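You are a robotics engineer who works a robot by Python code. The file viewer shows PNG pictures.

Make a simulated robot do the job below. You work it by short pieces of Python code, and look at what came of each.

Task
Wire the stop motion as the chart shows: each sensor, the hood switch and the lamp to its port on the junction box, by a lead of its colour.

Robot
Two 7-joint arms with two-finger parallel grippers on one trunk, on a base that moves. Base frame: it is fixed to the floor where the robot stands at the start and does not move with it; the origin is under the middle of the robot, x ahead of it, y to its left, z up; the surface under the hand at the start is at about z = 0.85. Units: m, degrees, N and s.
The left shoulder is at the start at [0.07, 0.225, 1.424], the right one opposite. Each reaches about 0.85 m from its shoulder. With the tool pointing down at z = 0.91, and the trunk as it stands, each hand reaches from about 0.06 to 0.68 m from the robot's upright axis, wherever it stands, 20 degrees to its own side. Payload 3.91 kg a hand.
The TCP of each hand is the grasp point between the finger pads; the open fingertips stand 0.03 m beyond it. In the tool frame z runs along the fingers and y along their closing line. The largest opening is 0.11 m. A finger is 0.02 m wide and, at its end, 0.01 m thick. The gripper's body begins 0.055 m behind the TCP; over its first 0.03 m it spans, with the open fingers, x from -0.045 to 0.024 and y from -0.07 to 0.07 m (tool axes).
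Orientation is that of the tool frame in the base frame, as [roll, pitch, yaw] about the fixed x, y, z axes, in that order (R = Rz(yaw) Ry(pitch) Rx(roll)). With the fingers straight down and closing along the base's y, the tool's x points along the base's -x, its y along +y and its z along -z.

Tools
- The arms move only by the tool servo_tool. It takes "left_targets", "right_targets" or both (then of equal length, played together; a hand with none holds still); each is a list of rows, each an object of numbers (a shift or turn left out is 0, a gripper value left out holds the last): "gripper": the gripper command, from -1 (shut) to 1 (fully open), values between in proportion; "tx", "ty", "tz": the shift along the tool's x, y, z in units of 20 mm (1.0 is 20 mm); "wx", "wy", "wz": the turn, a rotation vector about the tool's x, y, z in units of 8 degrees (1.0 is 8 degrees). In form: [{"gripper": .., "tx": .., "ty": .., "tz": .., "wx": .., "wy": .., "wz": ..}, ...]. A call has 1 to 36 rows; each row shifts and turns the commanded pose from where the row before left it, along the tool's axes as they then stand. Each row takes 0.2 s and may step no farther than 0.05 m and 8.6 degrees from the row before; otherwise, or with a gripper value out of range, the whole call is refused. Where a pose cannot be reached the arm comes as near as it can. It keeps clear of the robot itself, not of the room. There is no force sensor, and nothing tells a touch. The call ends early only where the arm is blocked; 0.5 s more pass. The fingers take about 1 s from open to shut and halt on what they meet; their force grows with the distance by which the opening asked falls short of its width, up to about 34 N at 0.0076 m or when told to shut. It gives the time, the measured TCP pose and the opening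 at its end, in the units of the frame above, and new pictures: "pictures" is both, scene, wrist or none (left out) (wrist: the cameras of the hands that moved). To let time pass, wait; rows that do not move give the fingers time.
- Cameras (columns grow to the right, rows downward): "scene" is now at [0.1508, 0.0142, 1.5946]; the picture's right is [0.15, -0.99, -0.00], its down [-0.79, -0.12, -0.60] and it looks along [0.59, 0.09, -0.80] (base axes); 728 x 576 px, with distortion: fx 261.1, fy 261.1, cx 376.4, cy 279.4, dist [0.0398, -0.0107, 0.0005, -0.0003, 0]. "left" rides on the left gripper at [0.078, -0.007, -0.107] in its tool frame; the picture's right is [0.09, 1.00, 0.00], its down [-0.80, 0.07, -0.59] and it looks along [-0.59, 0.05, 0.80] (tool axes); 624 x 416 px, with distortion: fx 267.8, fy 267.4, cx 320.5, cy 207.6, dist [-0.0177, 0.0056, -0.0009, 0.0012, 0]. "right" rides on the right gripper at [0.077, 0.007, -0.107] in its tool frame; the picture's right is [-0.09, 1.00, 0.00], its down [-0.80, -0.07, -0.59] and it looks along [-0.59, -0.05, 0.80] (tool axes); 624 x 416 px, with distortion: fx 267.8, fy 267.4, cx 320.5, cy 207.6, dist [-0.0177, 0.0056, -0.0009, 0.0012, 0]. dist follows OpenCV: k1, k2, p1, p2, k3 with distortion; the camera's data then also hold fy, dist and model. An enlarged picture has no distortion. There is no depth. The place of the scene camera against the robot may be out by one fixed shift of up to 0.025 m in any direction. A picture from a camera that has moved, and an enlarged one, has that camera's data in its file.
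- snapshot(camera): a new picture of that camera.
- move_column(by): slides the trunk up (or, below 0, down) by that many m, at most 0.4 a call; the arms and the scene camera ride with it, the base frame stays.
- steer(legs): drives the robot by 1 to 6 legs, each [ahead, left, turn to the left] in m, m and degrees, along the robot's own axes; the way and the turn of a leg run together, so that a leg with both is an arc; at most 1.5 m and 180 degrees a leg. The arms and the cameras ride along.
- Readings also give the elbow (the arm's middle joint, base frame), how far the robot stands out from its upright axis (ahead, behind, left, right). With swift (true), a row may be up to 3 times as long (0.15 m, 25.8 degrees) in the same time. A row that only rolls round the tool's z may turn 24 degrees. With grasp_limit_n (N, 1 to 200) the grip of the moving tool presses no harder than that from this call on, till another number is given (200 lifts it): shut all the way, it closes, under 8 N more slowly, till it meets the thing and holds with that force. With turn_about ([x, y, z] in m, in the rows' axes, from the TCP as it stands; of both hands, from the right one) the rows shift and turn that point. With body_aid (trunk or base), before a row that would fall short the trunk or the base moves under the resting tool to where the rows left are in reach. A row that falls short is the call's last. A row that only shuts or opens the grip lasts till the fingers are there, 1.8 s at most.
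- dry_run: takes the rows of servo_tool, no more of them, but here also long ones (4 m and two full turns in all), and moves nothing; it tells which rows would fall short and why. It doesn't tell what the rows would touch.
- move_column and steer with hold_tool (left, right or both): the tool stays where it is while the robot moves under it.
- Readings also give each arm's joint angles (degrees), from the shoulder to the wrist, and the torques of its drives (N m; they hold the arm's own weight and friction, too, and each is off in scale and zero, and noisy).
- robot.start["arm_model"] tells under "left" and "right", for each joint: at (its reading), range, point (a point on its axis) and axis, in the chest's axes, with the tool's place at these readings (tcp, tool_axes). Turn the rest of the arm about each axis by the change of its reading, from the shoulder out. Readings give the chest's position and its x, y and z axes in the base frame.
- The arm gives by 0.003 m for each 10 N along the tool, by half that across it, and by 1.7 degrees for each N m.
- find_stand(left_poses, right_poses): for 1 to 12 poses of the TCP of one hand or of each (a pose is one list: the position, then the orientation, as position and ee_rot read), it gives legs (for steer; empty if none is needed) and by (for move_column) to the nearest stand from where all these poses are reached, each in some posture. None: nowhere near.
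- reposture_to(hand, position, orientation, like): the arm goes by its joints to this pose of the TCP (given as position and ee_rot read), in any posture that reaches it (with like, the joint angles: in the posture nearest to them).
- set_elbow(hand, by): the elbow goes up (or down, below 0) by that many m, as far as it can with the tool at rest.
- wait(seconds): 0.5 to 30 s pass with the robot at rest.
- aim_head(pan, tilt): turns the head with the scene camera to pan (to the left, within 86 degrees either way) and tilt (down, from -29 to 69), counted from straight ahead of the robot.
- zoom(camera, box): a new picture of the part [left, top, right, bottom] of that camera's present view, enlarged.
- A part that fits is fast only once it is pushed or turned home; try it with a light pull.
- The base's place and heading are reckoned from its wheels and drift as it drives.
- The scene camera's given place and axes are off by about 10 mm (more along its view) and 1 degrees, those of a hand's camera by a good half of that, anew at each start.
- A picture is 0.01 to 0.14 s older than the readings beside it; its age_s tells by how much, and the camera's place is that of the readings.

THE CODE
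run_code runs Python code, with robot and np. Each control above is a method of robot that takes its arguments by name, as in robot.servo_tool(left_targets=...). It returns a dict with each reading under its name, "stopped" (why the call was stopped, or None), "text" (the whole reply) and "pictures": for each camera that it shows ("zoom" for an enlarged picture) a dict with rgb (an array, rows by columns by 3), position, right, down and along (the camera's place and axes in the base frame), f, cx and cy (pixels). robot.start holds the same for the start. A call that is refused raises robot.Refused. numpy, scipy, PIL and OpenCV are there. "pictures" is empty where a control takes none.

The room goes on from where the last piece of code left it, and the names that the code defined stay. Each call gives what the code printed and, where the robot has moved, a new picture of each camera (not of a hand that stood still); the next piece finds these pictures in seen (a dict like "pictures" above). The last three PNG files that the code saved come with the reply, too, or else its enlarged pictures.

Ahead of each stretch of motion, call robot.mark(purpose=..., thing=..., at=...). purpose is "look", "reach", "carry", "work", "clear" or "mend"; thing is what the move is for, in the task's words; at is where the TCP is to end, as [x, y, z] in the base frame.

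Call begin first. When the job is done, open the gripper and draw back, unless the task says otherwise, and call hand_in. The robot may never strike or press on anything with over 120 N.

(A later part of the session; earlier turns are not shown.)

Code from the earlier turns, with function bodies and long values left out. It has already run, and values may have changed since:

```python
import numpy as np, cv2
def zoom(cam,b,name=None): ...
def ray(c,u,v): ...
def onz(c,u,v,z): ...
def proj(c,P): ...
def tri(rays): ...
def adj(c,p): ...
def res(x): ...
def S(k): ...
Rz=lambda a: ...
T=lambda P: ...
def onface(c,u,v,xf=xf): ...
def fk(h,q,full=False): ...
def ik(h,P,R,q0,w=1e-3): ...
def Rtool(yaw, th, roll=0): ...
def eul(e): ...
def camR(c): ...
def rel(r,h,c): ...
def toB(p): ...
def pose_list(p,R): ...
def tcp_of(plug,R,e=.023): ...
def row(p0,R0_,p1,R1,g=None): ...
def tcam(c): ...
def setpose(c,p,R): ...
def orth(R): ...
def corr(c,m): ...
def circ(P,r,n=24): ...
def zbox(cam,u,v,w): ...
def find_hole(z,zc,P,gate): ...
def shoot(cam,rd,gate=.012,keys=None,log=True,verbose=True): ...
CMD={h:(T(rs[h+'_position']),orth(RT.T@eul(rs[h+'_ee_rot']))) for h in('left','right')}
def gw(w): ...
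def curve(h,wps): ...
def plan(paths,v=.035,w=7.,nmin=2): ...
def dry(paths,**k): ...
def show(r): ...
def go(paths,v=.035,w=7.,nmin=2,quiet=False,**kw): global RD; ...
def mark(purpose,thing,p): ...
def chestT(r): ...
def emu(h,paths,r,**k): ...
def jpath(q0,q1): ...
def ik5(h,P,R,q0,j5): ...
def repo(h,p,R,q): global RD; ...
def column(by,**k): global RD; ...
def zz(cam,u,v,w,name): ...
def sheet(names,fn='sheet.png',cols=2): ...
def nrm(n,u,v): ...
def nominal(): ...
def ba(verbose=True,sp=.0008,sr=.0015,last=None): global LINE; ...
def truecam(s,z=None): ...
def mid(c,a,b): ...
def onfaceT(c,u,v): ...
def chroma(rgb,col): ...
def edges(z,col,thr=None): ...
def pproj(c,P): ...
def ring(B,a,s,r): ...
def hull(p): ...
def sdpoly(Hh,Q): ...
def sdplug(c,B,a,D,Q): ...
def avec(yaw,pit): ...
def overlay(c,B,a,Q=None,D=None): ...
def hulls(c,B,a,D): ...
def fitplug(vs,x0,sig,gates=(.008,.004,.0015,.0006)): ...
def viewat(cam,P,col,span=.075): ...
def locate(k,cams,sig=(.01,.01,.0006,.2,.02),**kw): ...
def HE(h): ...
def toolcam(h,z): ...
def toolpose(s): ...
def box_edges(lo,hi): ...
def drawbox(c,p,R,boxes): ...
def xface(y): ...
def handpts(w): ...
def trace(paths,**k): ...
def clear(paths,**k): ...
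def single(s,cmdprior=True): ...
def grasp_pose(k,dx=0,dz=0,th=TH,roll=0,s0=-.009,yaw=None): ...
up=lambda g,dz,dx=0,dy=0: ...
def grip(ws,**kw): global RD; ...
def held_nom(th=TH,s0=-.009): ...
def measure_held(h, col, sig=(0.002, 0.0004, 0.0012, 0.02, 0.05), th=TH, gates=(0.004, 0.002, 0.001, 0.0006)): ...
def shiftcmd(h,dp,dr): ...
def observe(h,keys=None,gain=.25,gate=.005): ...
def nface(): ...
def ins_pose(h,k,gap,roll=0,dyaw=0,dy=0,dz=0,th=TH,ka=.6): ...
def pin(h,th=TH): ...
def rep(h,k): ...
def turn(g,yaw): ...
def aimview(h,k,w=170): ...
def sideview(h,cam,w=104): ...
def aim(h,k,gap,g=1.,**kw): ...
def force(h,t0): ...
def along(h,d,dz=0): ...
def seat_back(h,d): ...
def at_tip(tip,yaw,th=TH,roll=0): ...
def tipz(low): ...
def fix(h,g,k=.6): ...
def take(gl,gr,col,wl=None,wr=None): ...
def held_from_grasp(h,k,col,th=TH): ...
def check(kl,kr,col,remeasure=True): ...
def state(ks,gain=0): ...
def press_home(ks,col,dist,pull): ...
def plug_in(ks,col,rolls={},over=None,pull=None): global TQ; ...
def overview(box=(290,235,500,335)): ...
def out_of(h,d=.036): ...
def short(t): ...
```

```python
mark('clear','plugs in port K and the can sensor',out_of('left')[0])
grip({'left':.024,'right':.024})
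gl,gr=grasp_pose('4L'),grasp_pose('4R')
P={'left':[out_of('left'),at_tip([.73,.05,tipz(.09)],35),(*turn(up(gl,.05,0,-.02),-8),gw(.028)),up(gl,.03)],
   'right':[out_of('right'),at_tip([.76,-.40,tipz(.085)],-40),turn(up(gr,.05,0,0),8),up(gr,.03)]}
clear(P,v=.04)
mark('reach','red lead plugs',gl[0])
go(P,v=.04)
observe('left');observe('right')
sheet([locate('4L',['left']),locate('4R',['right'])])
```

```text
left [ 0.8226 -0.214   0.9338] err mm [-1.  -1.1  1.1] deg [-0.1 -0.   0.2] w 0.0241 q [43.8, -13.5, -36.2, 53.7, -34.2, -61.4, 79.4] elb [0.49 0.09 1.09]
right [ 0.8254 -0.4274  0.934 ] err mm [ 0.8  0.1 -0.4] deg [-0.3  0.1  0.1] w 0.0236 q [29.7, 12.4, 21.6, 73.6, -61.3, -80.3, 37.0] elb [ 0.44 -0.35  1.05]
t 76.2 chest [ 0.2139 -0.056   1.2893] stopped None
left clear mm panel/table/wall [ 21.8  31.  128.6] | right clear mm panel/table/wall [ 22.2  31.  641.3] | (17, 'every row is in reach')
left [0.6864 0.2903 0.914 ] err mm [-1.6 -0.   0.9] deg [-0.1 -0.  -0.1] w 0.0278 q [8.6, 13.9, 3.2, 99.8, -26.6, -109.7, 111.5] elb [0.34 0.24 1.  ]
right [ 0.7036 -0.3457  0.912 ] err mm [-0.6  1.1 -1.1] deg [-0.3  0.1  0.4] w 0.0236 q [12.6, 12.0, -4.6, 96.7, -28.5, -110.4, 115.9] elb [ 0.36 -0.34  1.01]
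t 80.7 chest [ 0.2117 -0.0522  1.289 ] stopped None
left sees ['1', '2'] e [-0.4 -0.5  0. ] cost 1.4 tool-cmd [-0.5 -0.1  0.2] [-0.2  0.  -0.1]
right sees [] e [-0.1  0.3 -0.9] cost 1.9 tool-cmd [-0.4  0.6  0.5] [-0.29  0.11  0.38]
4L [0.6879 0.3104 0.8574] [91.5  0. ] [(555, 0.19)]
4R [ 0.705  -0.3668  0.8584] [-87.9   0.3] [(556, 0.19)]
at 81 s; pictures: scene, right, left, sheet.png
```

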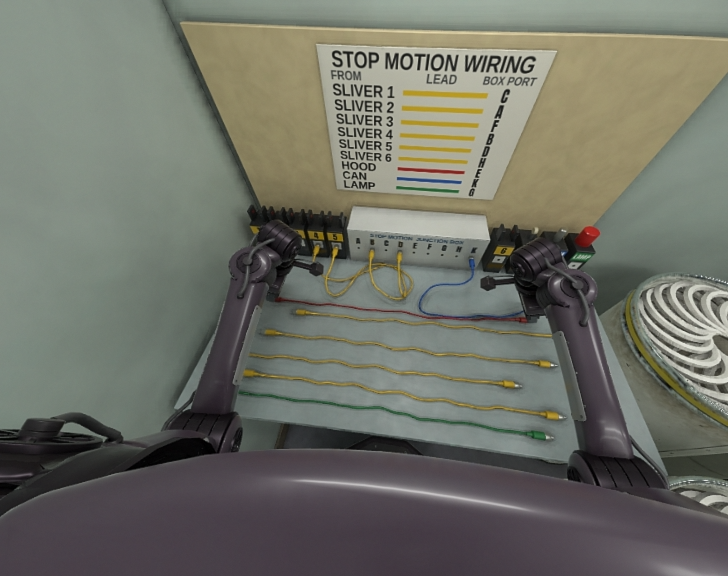

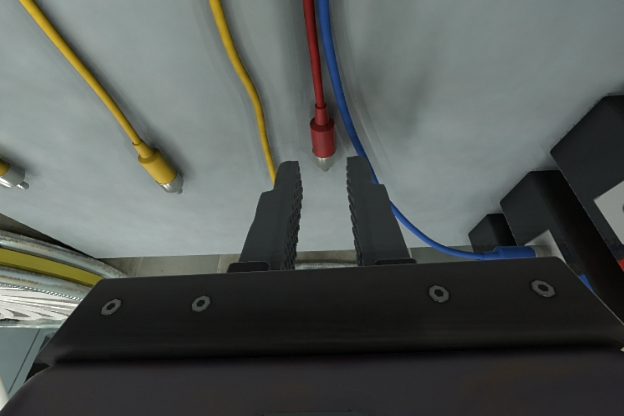

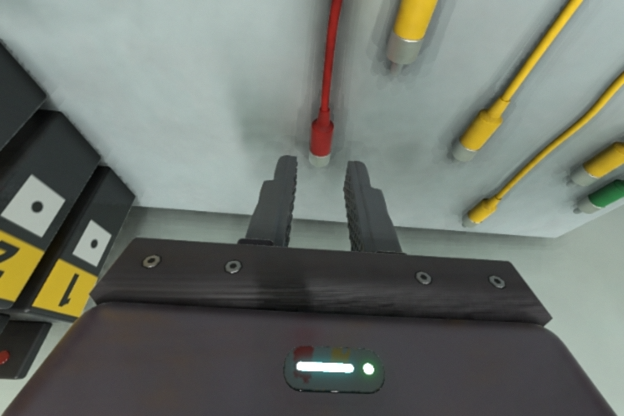

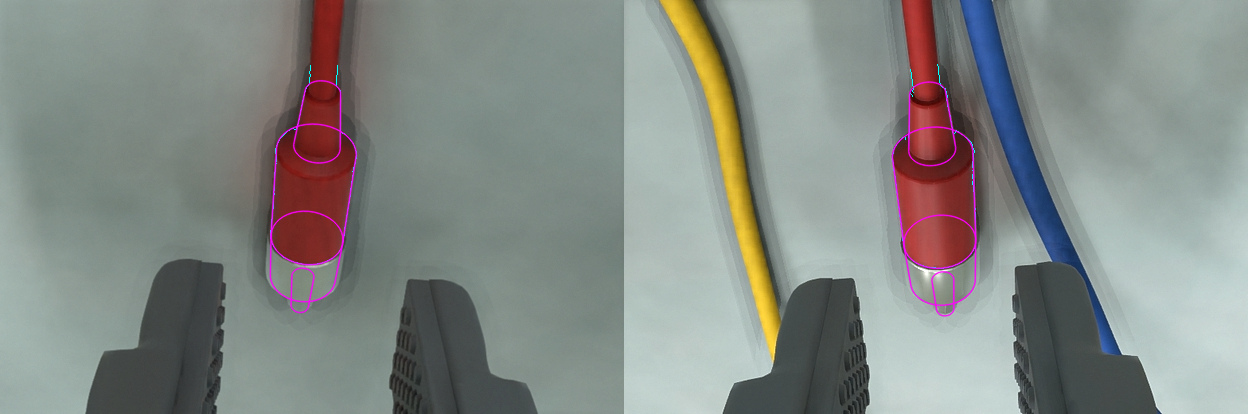

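```python
observe('scene')
def centre_rays(z,col,axis):
    c=chroma(z['rgb'],col);m=c>25;out=[]
    for i in range(4,m.shape[axis]-4,6):
        line=m[i] if axis==0 else m[:,i];j=np.nonzero(line)[0]
        if len(j)>3 and j[-1]-j[0]<len(j)+2 and j[0]>0 and j[-1]<len(line)-1: out.append((j.mean(),i,len(j)) if axis==0 else (i,j.mean(),len(j)))
    return np.array(out)
zr,_=viewat('right',np.array([.715,-.35,.86]),'b',.09);zs,_=viewat('scene',np.array([.72,-.33,.86]),'b',.09)
a=centre_rays(zr,'b',0);b=centre_rays(zs,'b',1)
for u,v,w in a[::4]:
    best=min((tri([ray(zr,u,v),ray(zs,uu,vv)]) for uu,vv,_ in b),key=lambda t:t[1][0]);o,d=ray(zr,u,v)
    print(best[0],round(best[1][0]*1e3,1),'width mm',round(w*np.linalg.norm(best[0]-o)/zr['f']*1e3,1))
sheet([zr['rgb'],zs['rgb']])
```

```text
[ 0.7087 -0.3074  0.8567] 0.2 width mm 5.3
[ 0.7095 -0.3117  0.8577] 0.4 width mm 5.2
[ 0.7103 -0.3149  0.8582] 0.3 width mm 5.0
[ 0.7114 -0.3196  0.8588] 0.1 width mm 4.9
[ 0.7126 -0.3241  0.86  ] 0.4 width mm 4.9
[ 0.714  -0.3289  0.8609] 0.6 width mm 4.8
[ 0.715  -0.3322  0.862 ] 0.5 width mm 4.8
[ 0.7166 -0.3368  0.8637] 0.5 width mm 4.7
[ 0.7183 -0.3415  0.8653] 0.5 width mm 4.7
[ 0.7213 -0.3484  0.8664] 0.5 width mm 4.9
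[ 0.7235 -0.3533  0.8683] 0.2 width mm 5.0
[ 0.7239 -0.3536  0.872 ] 2.6 width mm 4.7
[ 0.7246 -0.3525  0.8802] 7.8 width mm 1.3
[ 0.7229 -0.3495  0.8872] 10.0 width mm 2.2
[ 0.719  -0.3389  0.9077] 17.3 width mm 2.1
at 81 s; pictures: sheet.png
```

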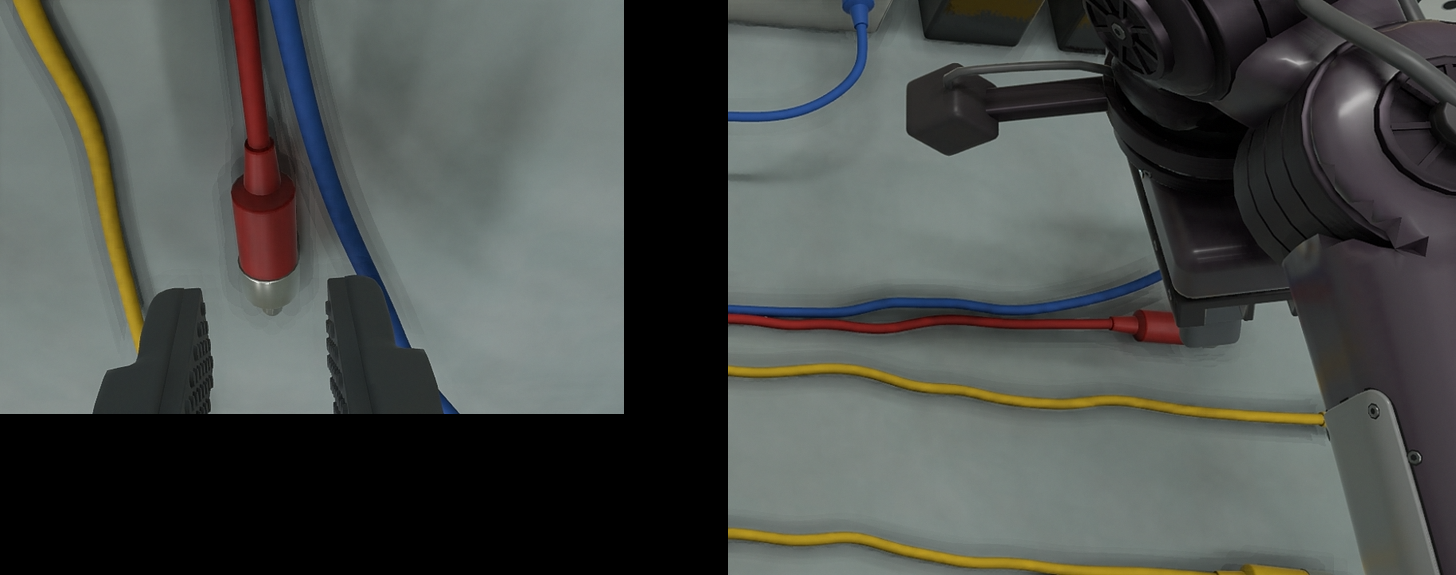

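```python
gl,gr=fix('left',grasp_pose('4L',dz=-.0004),.5),fix('right',grasp_pose('4R',dz=-.0004),.5)
P={'left':[up(gl,.022),up(gl,.0125),up(gl,.007),gl],'right':[(*up(gr,.022,-.008),gw(.02)),up(gr,.0125,-.007),up(gr,.007,-.0005),gr]}
clear(P,v=.005)
mark('reach','red lead plugs',gl[0])
go(P,v=.005)
zz('right',322,170,150,'t');sheet(['t'],cols=1)
```

```text
left clear mm panel/table/wall [107.2   0.5 128.6] | right clear mm panel/table/wall [ 95.5   0.4 642.4] | (9, 'every row is in reach')
left [0.6873 0.2905 0.8823] err mm [-1.3  0.3 -0.3] deg [-0.2 -0.1  0.3] w 0.0278 q [7.7, 15.7, 0.6, 95.9, -25.5, -105.0, 114.0] elb [0.34 0.25 1.01]
right [ 0.705  -0.347   0.8822] err mm [ 0.6 -0.2 -0.3] deg [ 0.2 -0.2  0.1] w 0.0202 q [11.9, 13.7, -6.7, 93.1, -27.4, -105.5, 118.0] elb [ 0.36 -0.35  1.01]
t 82.9 chest [ 0.2116 -0.0521  1.289 ] stopped None
at 83 s; pictures: scene, right, left, sheet.png
```

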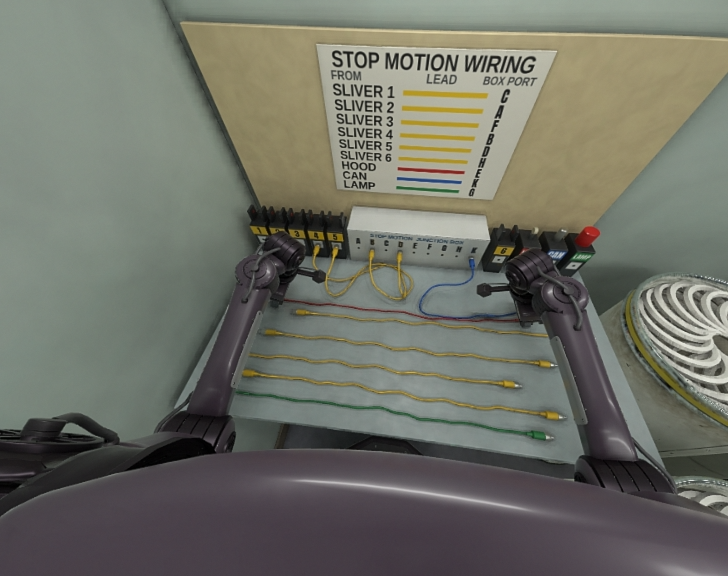

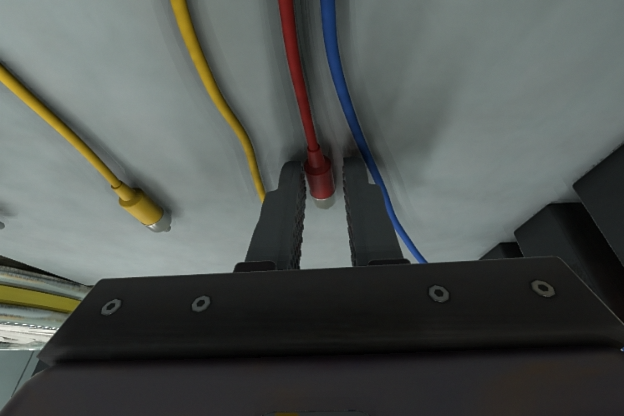

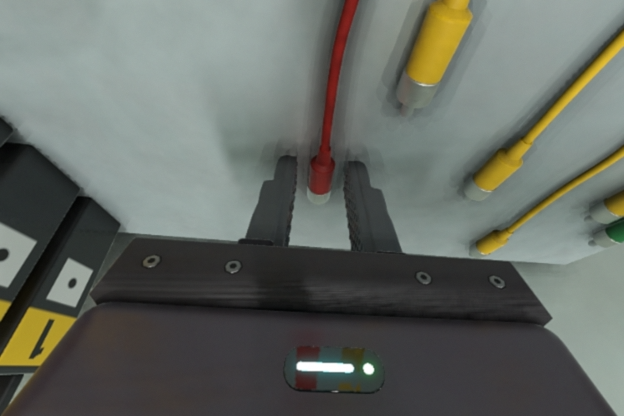

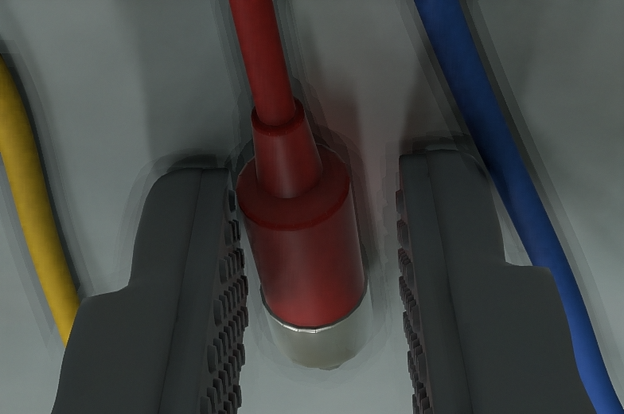

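```python
grip({'left':0,'right':0})
sheet([held_from_grasp('left','4L','r'),held_from_grasp('right','4R','r')],'h.png')
P={'left':[turn(up(CMD['left'],.03,.002,-.025),-4),at_tip([.725,.12,tipz(.09)],50),ins_pose('left','E',.06,dyaw=10,dy=.03,dz=.025),ins_pose('left','E',.03),ins_pose('left','E',.009)],
   'right':[turn(up(CMD['right'],.03,-.003,.008),4),at_tip([.735,-.345,tipz(.062)],-50),ins_pose('right','HOOD',.045,dyaw=-10,dz=.005),ins_pose('right','HOOD',.025),ins_pose('right','HOOD',.009)]}
clear(P,v=.03)
if min(RD['left_gripper_width'],RD['right_gripper_width'])>.012 and max(RD['left_gripper_width'],RD['right_gripper_width'])<.0145:
    mark('carry','red lead to port E and the hood switch',P['left'][-1][0])
    go(P,v=.03)
    check('E','HOOD','r')
```

```text
left [0.6872 0.2907 0.8824] err mm [-1.5  0.5 -0.2] deg [-0.2 -0.   0.3] w 0.0133 q [7.8, 15.7, 0.7, 95.8, -25.5, -105.1, 113.9] elb [0.34 0.25 1.01]
right [ 0.7047 -0.3468  0.8822] err mm [ 0.3 -0.  -0.3] deg [ 0.2 -0.1  0.1] w 0.0131 q [11.9, 13.7, -6.7, 92.9, -27.3, -105.6, 117.9] elb [ 0.36 -0.35  1.01]
t 83.6 chest [ 0.2112 -0.052   1.289 ] stopped None
left sees ['1'] e [ 0.4 -0.8  0.2] cost 1.5 tool-cmd [-0.4  0.5 -0.5] [-0.21  0.02  0.21]
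left prior [-0.42  0.    0.99] 0.2
left held: d vs nominal [-0.81 -0.12  1.07] [0.1 0.4] [(605, 0.65)]
right sees [] e [-0.   0.2 -0.2] cost 0.4 tool-cmd [ 0.1 -0.4  0.1] [ 0.18 -0.02  0.03]
right prior [-0.51  0.    0.55] 0.2
right held: d vs nominal [-0.19 -0.28  0.78] [-0.5  0.5] [(719, 0.66)]
left clear mm panel/table/wall [ 27.9  14.6 139.2] | right clear mm panel/table/wall [ 28.5  15.5 632.7] | (16, 'every row is in reach')
left [ 0.8069 -0.0619  0.9347] err mm [-1.7  0.6  0. ] deg [ 0.2 -0.3 -0. ] w 0.0132 q [36.5, -2.5, -29.5, 72.4, -50.1, -84.0, 79.5] elb [0.47 0.15 1.06]
right [ 0.8092 -0.3622  0.9341] err mm [-0.4  0.2 -0.9] deg [ 0.  -0.3 -0.1] w 0.0131 q [26.2, 7.2, 17.9, 81.5, -67.0, -83.8, 47.7] elb [ 0.42 -0.32  1.03]
t 88.0 chest [ 0.2129 -0.0535  1.2875] stopped None
left sees ['A', 'C', 'E', 'F', 'G', 'H'] e [-1.4 -1.   0.7] cost 4.7 tool-cmd [-1.3 -0.8 -0. ] [ 0.18 -0.4  -0.15]
left held: d vs nominal [-0.86 -0.18  1.08] [0.1 0.4] [(719, 0.44)]
left E pin tip rel. hole mm [-10.2  -0.9   0.3] axis yaw/pitch [-0.1  0.6]
right sees ['H', '6', 'HOOD', 'LAMP'] e [ 0.  -1.3 -1.1] cost 6.0 tool-cmd [-0.6 -0.3 -0.3] [-0.13 -0.33 -0.18]
right held: d vs nominal [-0.81 -0.14  1.12] [-0.4  0.7] [(689, 0.68)]
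right HOOD pin tip rel. hole mm [-10.1  -0.3   0.4] axis yaw/pitch [-0.2  0.7]
at 88 s; pictures: scene, right, left, h.png, sheet.png
```

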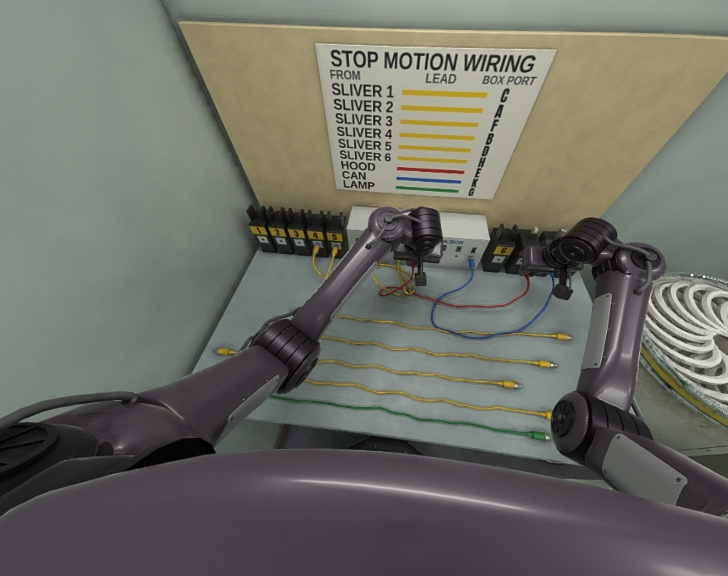

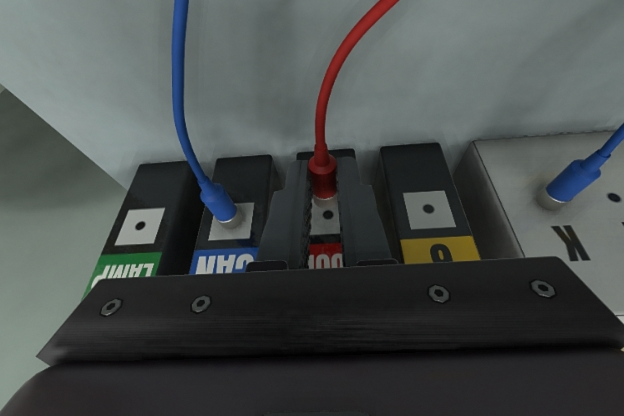

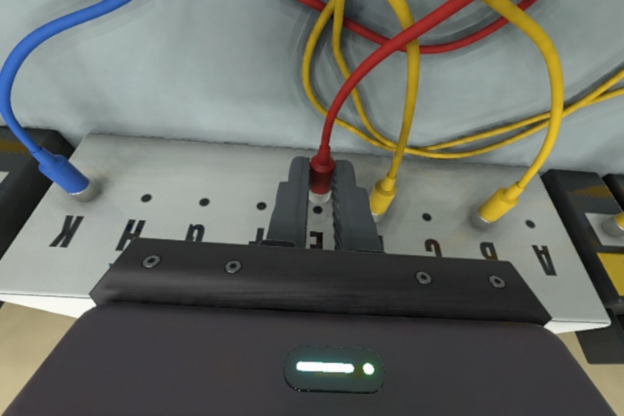

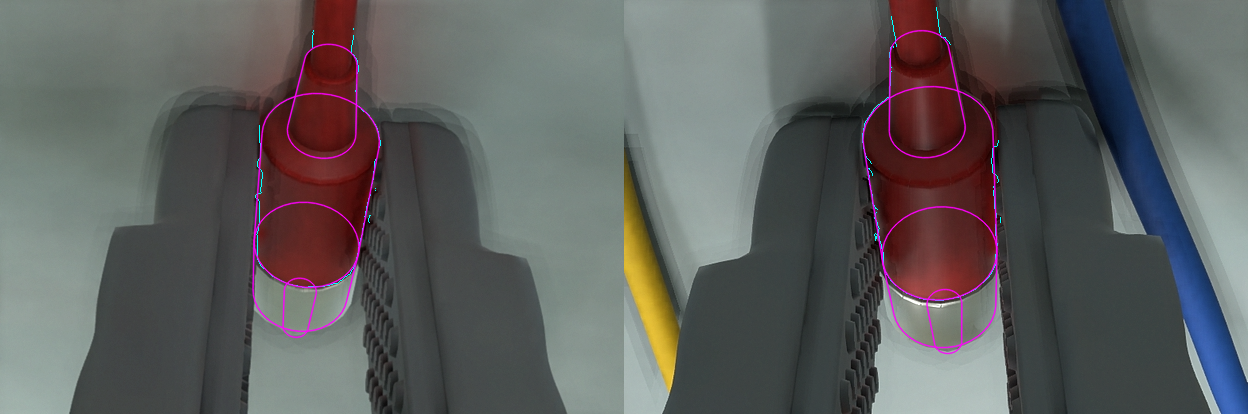

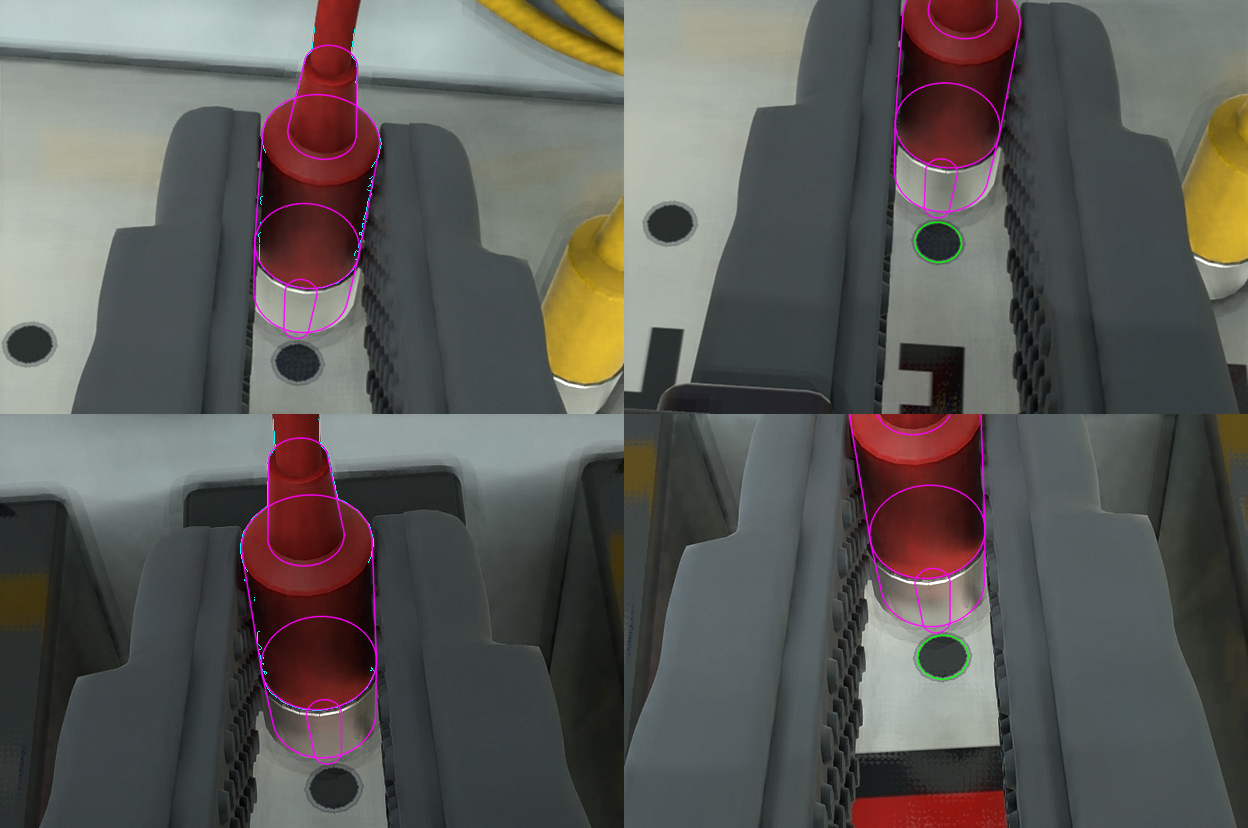

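```python
plug_in({'left':'E','right':'HOOD'},'r')
overview((330,235,590,365))
```

```text
left 5 tool-cmd [-6.  -0.5  0.8] F [14.8 -1.  -2.6] left E pin tip rel. hole mm [ 4.4 -0.   0.4] axis yaw/pitch [-0.2 -0.5]
right 2 tool-cmd [-5.6 -0.5  0.7] F [15.4 -2.3 -3.3] right HOOD pin tip rel. hole mm [ 4.6 -0.1  0.5] axis yaw/pitch [ 0.1 -0.2]
left 5 tool-cmd [-10.8  -0.6   1.5] F [24.7 -0.7 -2.1] left E pin tip rel. hole mm [ 8.6 -0.   0.3] axis yaw/pitch [-0.1 -0.9]
right 2 tool-cmd [-10.   -0.5   1.2] F [22.7 -2.3 -2.5] right HOOD pin tip rel. hole mm [ 9.  -0.1  0.4] axis yaw/pitch [ 0.1 -0.5]
left held: d vs nominal [-0.83 -0.12  1.14] [0.2 0.8] [(775, 0.46)]
right held: d vs nominal [-0.87 -0.11  1.2 ] [-0.2  0.9] [(686, 0.62)]
left E pin tip rel. hole mm [8.6 0.1 0.5] axis yaw/pitch [ 0.  -0.5]
right HOOD pin tip rel. hole mm [ 9.  -0.   0.5] axis yaw/pitch [ 0.3 -0.3]
left 5 tool-cmd [ 3.  -0.5  0.9] F [-2.4  0.9 -1.7] left E pin tip rel. hole mm [8.5 0.1 0.5] axis yaw/pitch [0.3 0.4]
right 2 tool-cmd [ 3.1 -0.4  0.5] F [-4.2 -0.3 -1.4] right HOOD pin tip rel. hole mm [ 9.  -0.   0.5] axis yaw/pitch [0.1 0.8]
HOLDS
at 92 s; pictures: scene, right, left, sheet.png, over.png
```

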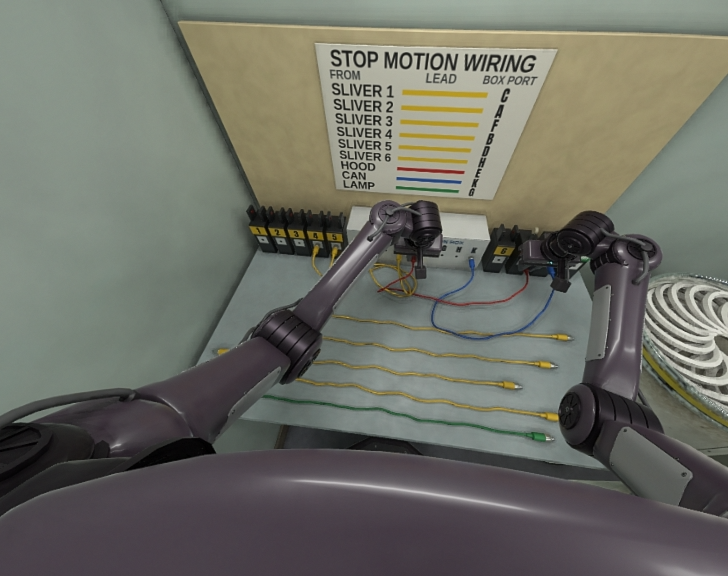

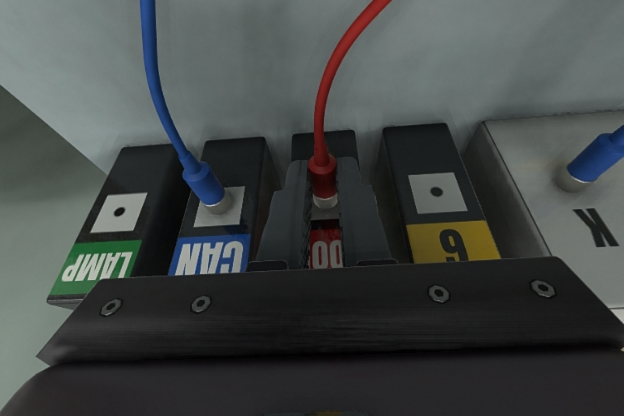

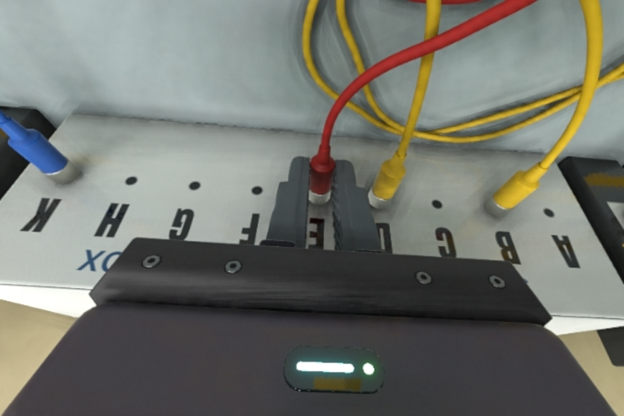

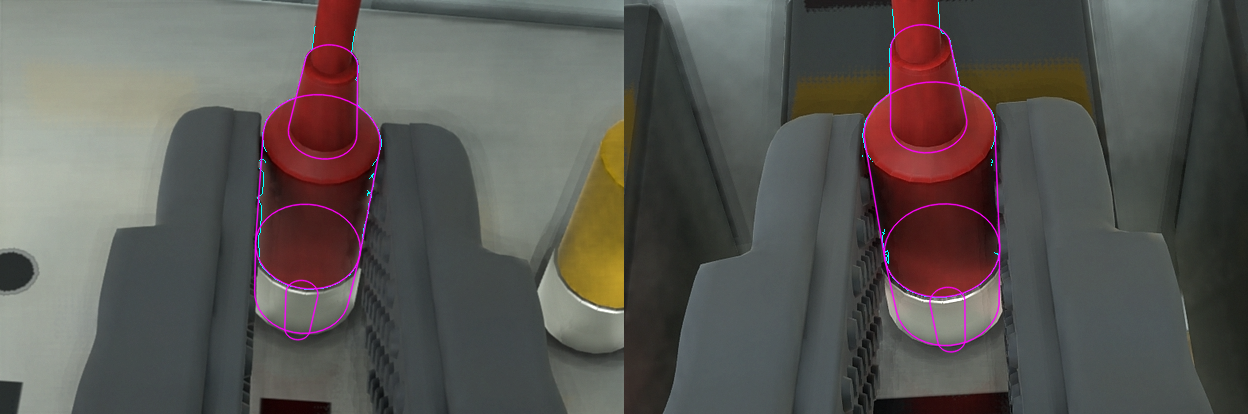

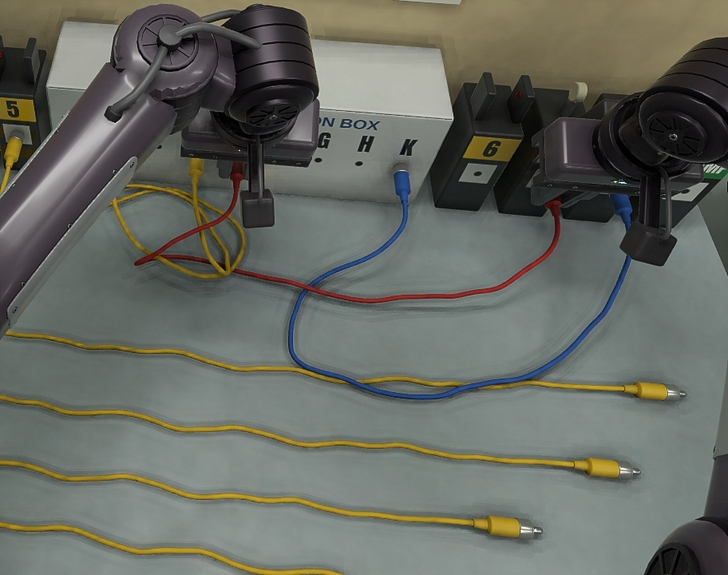

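```python
mark('clear','plugs in port E and the hood switch',out_of('left')[0])
gl,gr=grasp_pose('5L'),grasp_pose('5R')
P={'left':[out_of('left',.04),at_tip([.73,.08,tipz(.09)],35),(*turn(up(gl,.045,0.005,-.01),-12),gw(.028)),up(gl,.025)],
   'right':[out_of('right',.04),at_tip([.74,-.41,tipz(.085)],-40),(*turn(up(gr,.045,0.005,0),12),gw(.028)),up(gr,.025)]}
grip({'left':.022,'right':.024})
clear(P,v=.04)
mark('reach','yellow lead plugs',gl[0])
go(P,v=.04)
observe('left');observe('right')
sheet([locate('5L',['left']),locate('5R',['right'])])
```

```text
left [ 0.8217 -0.0608  0.9337] err mm [-1.5  1.1 -0.5] deg [0.  0.2 0. ] w 0.0221 q [39.3, -3.1, -29.2, 67.8, -48.4, -82.2, 77.5] elb [0.48 0.15 1.07]
right [ 0.825  -0.3613  0.9342] err mm [-0.1  1.  -0.1] deg [0.  0.1 0.1] w 0.024 q [28.8, 8.9, 15.3, 77.1, -64.1, -82.3, 46.6] elb [ 0.44 -0.33  1.04]
t 93.1 chest [ 0.2133 -0.0549  1.2883] stopped None
left clear mm panel/table/wall [ 21.4  26.  207.7] | right clear mm panel/table/wall [ 21.   26.  720.2] | (16, 'every row is in reach')
left [0.6557 0.2134 0.9091] err mm [-0.3  1.7  1. ] deg [-0.   0.1  0.2] w 0.028 q [4.2, 10.0, -4.9, 106.2, -29.4, -114.1, 121.9] elb [0.32 0.22 1.  ]
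right [ 0.669  -0.4255  0.9056] err mm [ 0.3  0.2 -2.5] deg [0.2 0.  0.1] w 0.0269 q [5.7, 12.5, 10.0, 101.2, -36.1, -107.2, 111.8] elb [ 0.32 -0.35  1.  ]
t 97.5 chest [ 0.2112 -0.0544  1.2888] stopped None
left sees ['2', '3'] e [0.2 1.  0.7] cost 2.5 tool-cmd [-0.5  0.6 -0.3] [-0.02  0.09  0.17]
right sees [] e [ 0.3 -0.6 -0.7] cost 2.1 tool-cmd [-0.   1.1 -1.2] [ 0.12 -0.    0.16]
5L [0.6566 0.2307 0.8578] [91.1 -0.4] [(520, 0.17)]
5R [ 0.6693 -0.4446  0.8579] [-88.8  -0.4] [(547, 0.12)]
at 98 s; pictures: scene, right, left, sheet.png
```

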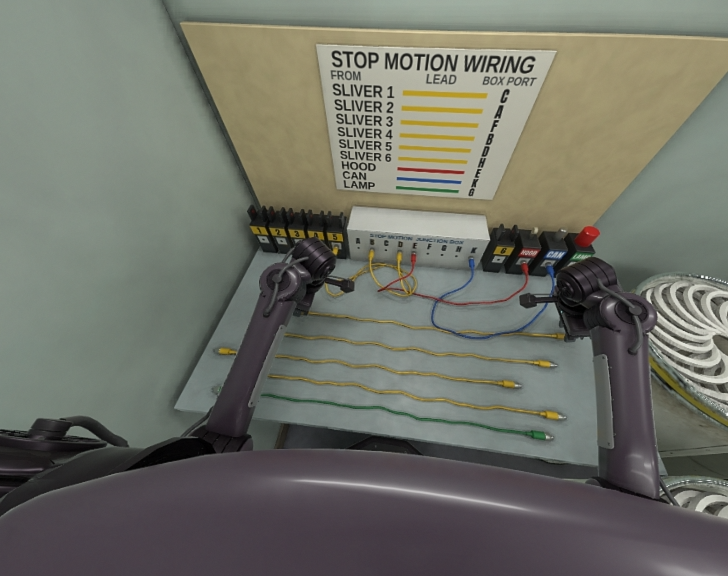

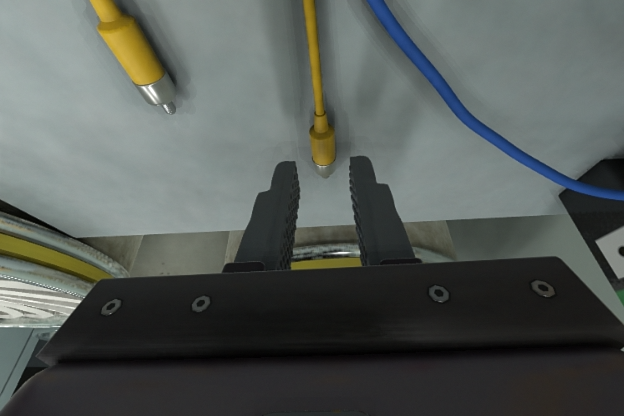

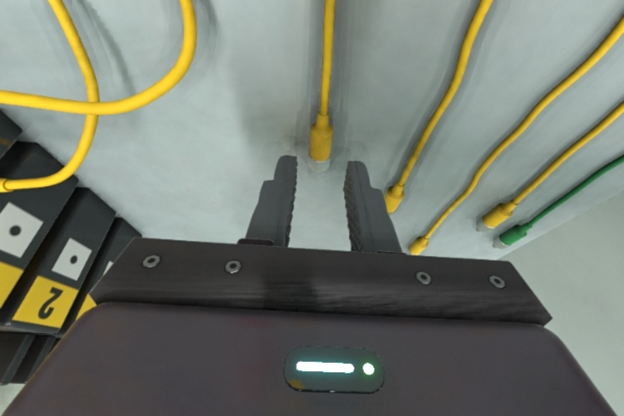

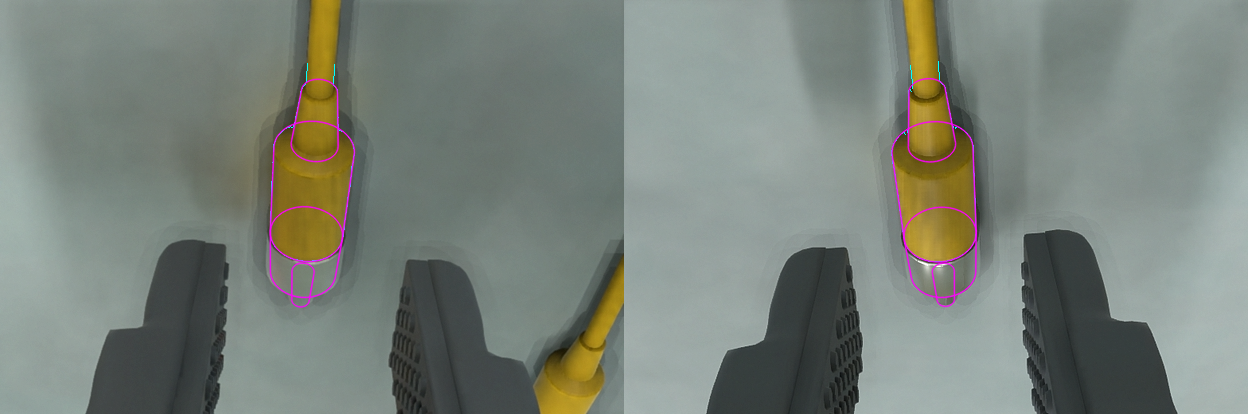

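```python
def gripped(): return all(.012<RD[h+'_gripper_width']<.0145 for h in CMD)
def span(P,**k):
    tr=trace(P,**k);d0=np.linalg.norm((CMD['left'][0]+CMD['left'][1][:,2]*.03)-(CMD['right'][0]+CMD['right'][1][:,2]*.03))
    print('span',round(d0,3),[round(float(np.linalg.norm((a[0]+a[1][:,2]*.03)-(b[0]+b[1][:,2]*.03))),3) for a,b in zip(tr['left'],tr['right'])][:6])
mark('reach','yellow lead plugs',grasp_pose('5L')[0])
take(grasp_pose('5L',dz=-.0004),grasp_pose('5R',dz=-.0004),'y')
sheet([held_from_grasp('left','5L','y'),held_from_grasp('right','5R','y')],'h.png')
P={'left':[turn(up(CMD['left'],.022,.003,0),-8),at_tip([.675,.235,tipz(.055)],55),at_tip([.73,.262,tipz(.07)],22),ins_pose('left','3',.05,dyaw=4,dz=.008),ins_pose('left','3',.03),ins_pose('left','3',.009)],
   'right':[turn(up(CMD['right'],.028,-.02,.025),4),at_tip([.615,-.29,tipz(.07)],-58,18),at_tip([.68,-.15,tipz(.095)],-22),ins_pose('right','F',.055,dyaw=-3,dy=-.006,dz=.02),ins_pose('right','F',.03),ins_pose('right','F',.009)]}
clear(P,v=.03);span(P,v=.03)
if gripped():
    mark('carry','yellow lead to sliver sensor 3 and port F',P['left'][-1][0])
    go(P,v=.03)
    check('3','F','y')
```

```text
left clear mm panel/table/wall [139.4   0.7 208. ] | right clear mm panel/table/wall [131.7   1.1 721. ] | (3, 'every row is in reach')
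left [0.6562 0.2105 0.882 ] err mm [-1.   0.3 -0.8] deg [0.1 0.4 0.1] w 0.0133 q [4.0, 11.7, -7.2, 102.8, -28.4, -110.8, 124.8] elb [0.32 0.23 1.  ]
right [ 0.6691 -0.4245  0.8835] err mm [0.2 0.3 0.4] deg [-0.   0.2 -0.1] w 0.0129 q [4.9, 14.6, 7.5, 98.2, -35.1, -103.7, 114.2] elb [ 0.32 -0.36  1.  ]
t 99.4 chest [ 0.2112 -0.0544  1.2888] stopped None
left sees [] e [ 0.  -0.1 -0.7] cost 1.2 tool-cmd [-1.   0.4  0.2] [0.02 0.31 0.07]
left prior [-0.16  0.    0.14] -0.0
left held: d vs nominal [ 0.39 -0.23  0.16] [-0.1  0.1] [(647, 0.47)]
right sees [] e [ 0.5 -0.   0.4] cost 1.5 tool-cmd [-0.7  0.5 -0.6] [ 0.12  0.14 -0.11]
right prior [0.16 0.   0.55] 0.1
right held: d vs nominal [ 0.64 -0.11  0.64] [-0.   0.2] [(830, 0.53)]
left clear mm panel/table/wall [ 29.1   9.9 109.3] | right clear mm panel/table/wall [ 29.4  12.7 484.5] | (18, 'every row is in reach')
span 0.658 [0.649, 0.631, 0.609, 0.586, 0.562, 0.539]
left [0.8035 0.2738 0.9357] err mm [-2.   1.3  0.1] deg [-0.2 -0.1  0.1] w 0.0134 q [24.1, 4.4, 23.5, 84.7, -58.3, -86.3, 35.3] elb [0.42 0.2  1.02]
right [ 0.8065 -0.1013  0.9342] err mm [-0.8  1.2 -0.9] deg [-0.3 -0.1 -0.4] w 0.0129 q [32.5, 0.6, -21.8, 77.5, -55.1, -84.6, 76.0] elb [ 0.45 -0.27  1.04]
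t 103.6 chest [ 0.2128 -0.0523  1.2888] stopped None
left sees ['1', '2', '3', 'A'] e [-1.  -0.8 -0.3] cost 4.1 tool-cmd [-0.4  1.  -0. ] [-0.16 -0.07  0.05]
left held: d vs nominal [ 0.26 -0.18  0.21] [0.2 0.2] [(644, 0.46)]
left 3 pin tip rel. hole mm [-9.5  1.2  0.1] axis yaw/pitch [0.4 0.2]
right sees ['C', 'F', 'H', '6'] e [ 0.2 -0.  -0.2] cost 3.8 tool-cmd [-0.4 -0.1  0.4] [-0.2  -0.01 -0.24]
right held: d vs nominal [ 0.56 -0.12  0.7 ] [-0.3  0.2] [(737, 0.39)]
right F pin tip rel. hole mm [-9.4 -0.5  0.5] axis yaw/pitch [-0.5  0.1]
at 104 s; pictures: scene, right, left, h.png, sheet.png
```

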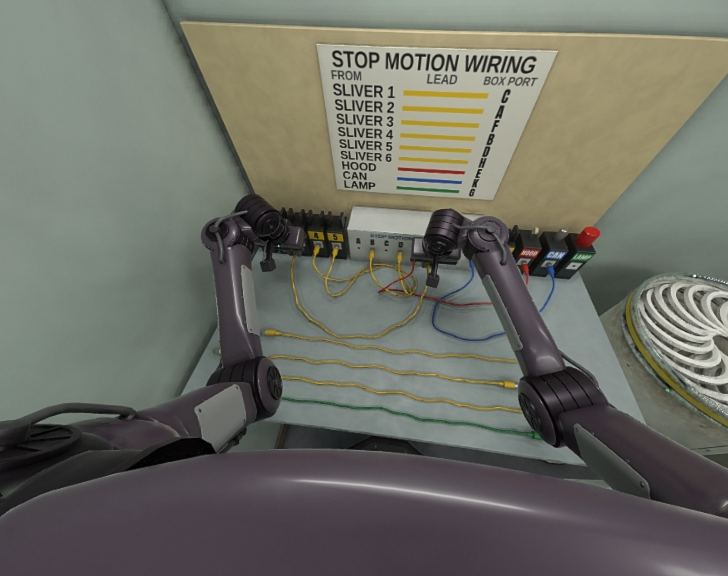

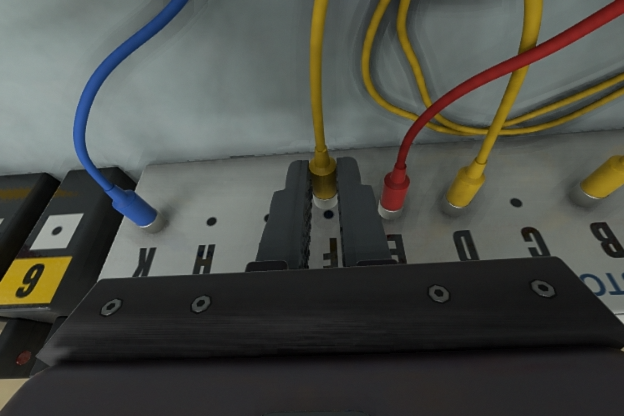

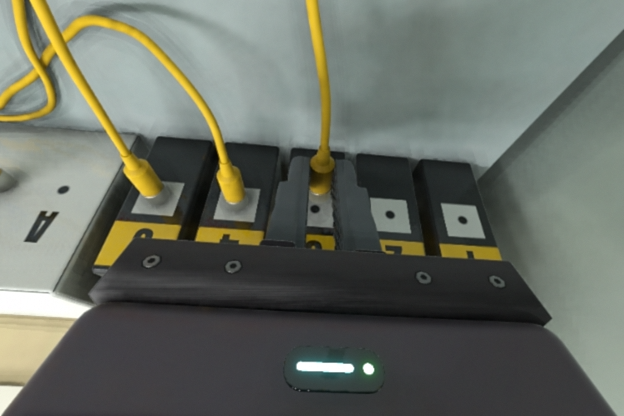

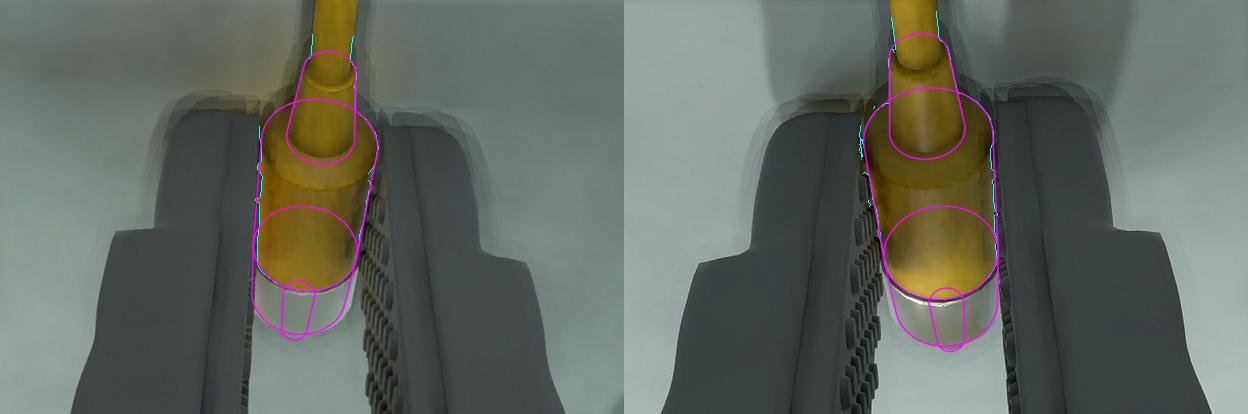

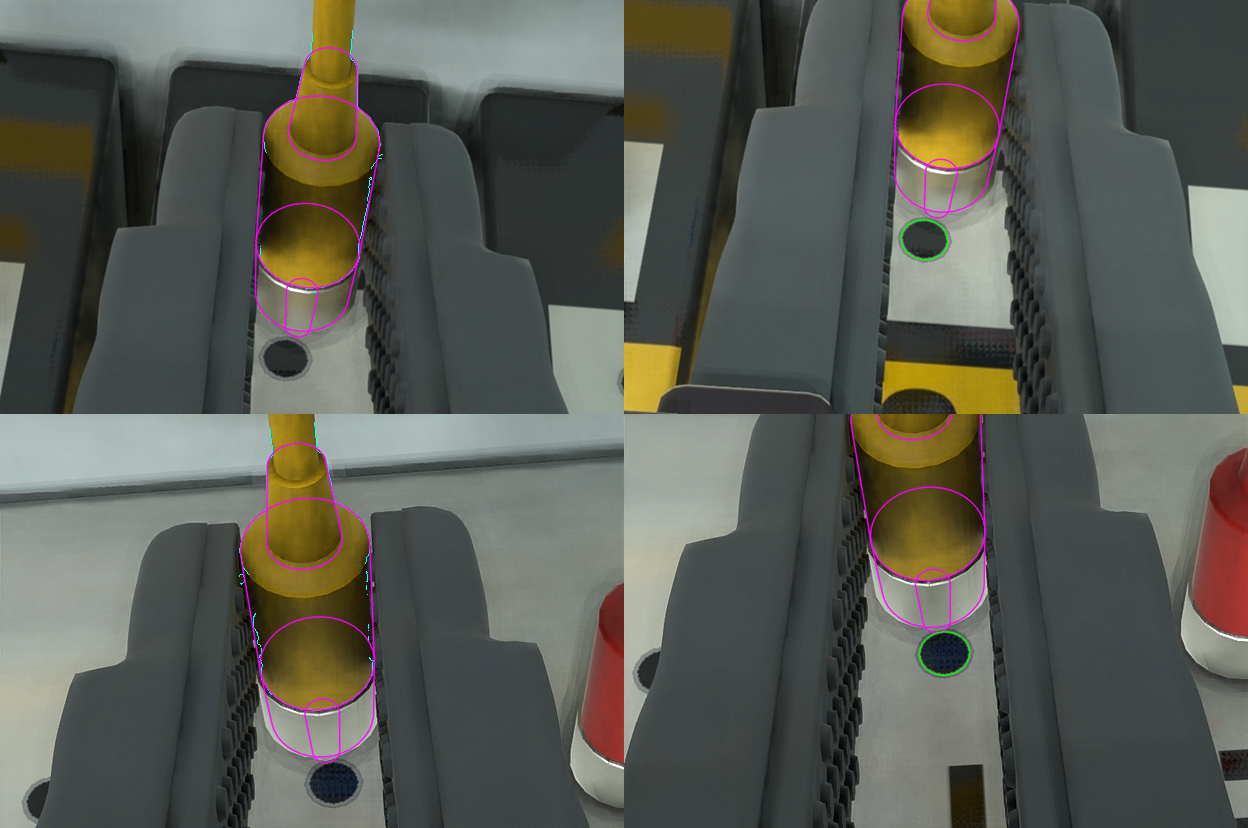

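```python
plug_in({'left':'3','right':'F'},'y')
observe('scene')
# wall position: the vertical corner of the room, seen from the scene camera and the left camera
ims=[locate(k,['scene'],sig=(.01,.01,.0002,.2,.01)) for k in('6L','6R')]
zz('scene',200,70,240,'w1');zz('left',520,180,200,'w2');sheet(['w1','w2'],'wall.png')
```

```text
left 3 tool-cmd [-3.1  0.6  1. ] F [ 8.1  0.7 -0.6] left 3 pin tip rel. hole mm [6.9 0.  0.7] axis yaw/pitch [-0.  -0.3]
right 4 tool-cmd [-3.1  0.2  1.1] F [ 7.1  1.4 -0.4] right F pin tip rel. hole mm [7.1 0.1 0.7] axis yaw/pitch [-0.2 -0.1]
left 3 tool-cmd [-10.6   0.7   1.7] F [22.5  1.9 -0.9] left 3 pin tip rel. hole mm [8.2 0.1 0.6] axis yaw/pitch [-0.1 -0.8]
right 4 tool-cmd [-10.5  -0.    1.9] F [23.   1.6 -0.2] right F pin tip rel. hole mm [8.4 0.1 0.6] axis yaw/pitch [ 0.1 -0.6]
left held: d vs nominal [ 0.28 -0.23  0.26] [0.  0.4] [(652, 0.46)]
right held: d vs nominal [ 0.56 -0.17  0.74] [-0.4  0.4] [(814, 0.41)]
left 3 pin tip rel. hole mm [ 8.3 -0.   0.7] axis yaw/pitch [-0.3 -0.6]
right F pin tip rel. hole mm [8.4 0.  0.7] axis yaw/pitch [ 0.  -0.5]
left 3 tool-cmd [3.  0.7 1. ] F [-0.9 -1.3 -1.3] left 3 pin tip rel. hole mm [ 8.2 -0.   0.8] axis yaw/pitch [-0.2  0.5]
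right 4 tool-cmd [ 3.1 -0.   1.3] F [-2.  -0.1 -0.8] right F pin tip rel. hole mm [ 8.3 -0.   0.7] axis yaw/pitch [-0.2  0.4]
HOLDS
6L [0.5914 0.291  0.8577] [89.9 -0. ] [(260, 0.2)]
6R [ 0.5938 -0.3871  0.8577] [-89.7   0. ] [(0, None)]
at 107 s; pictures: scene, right, left, sheet.png, wall.png
```

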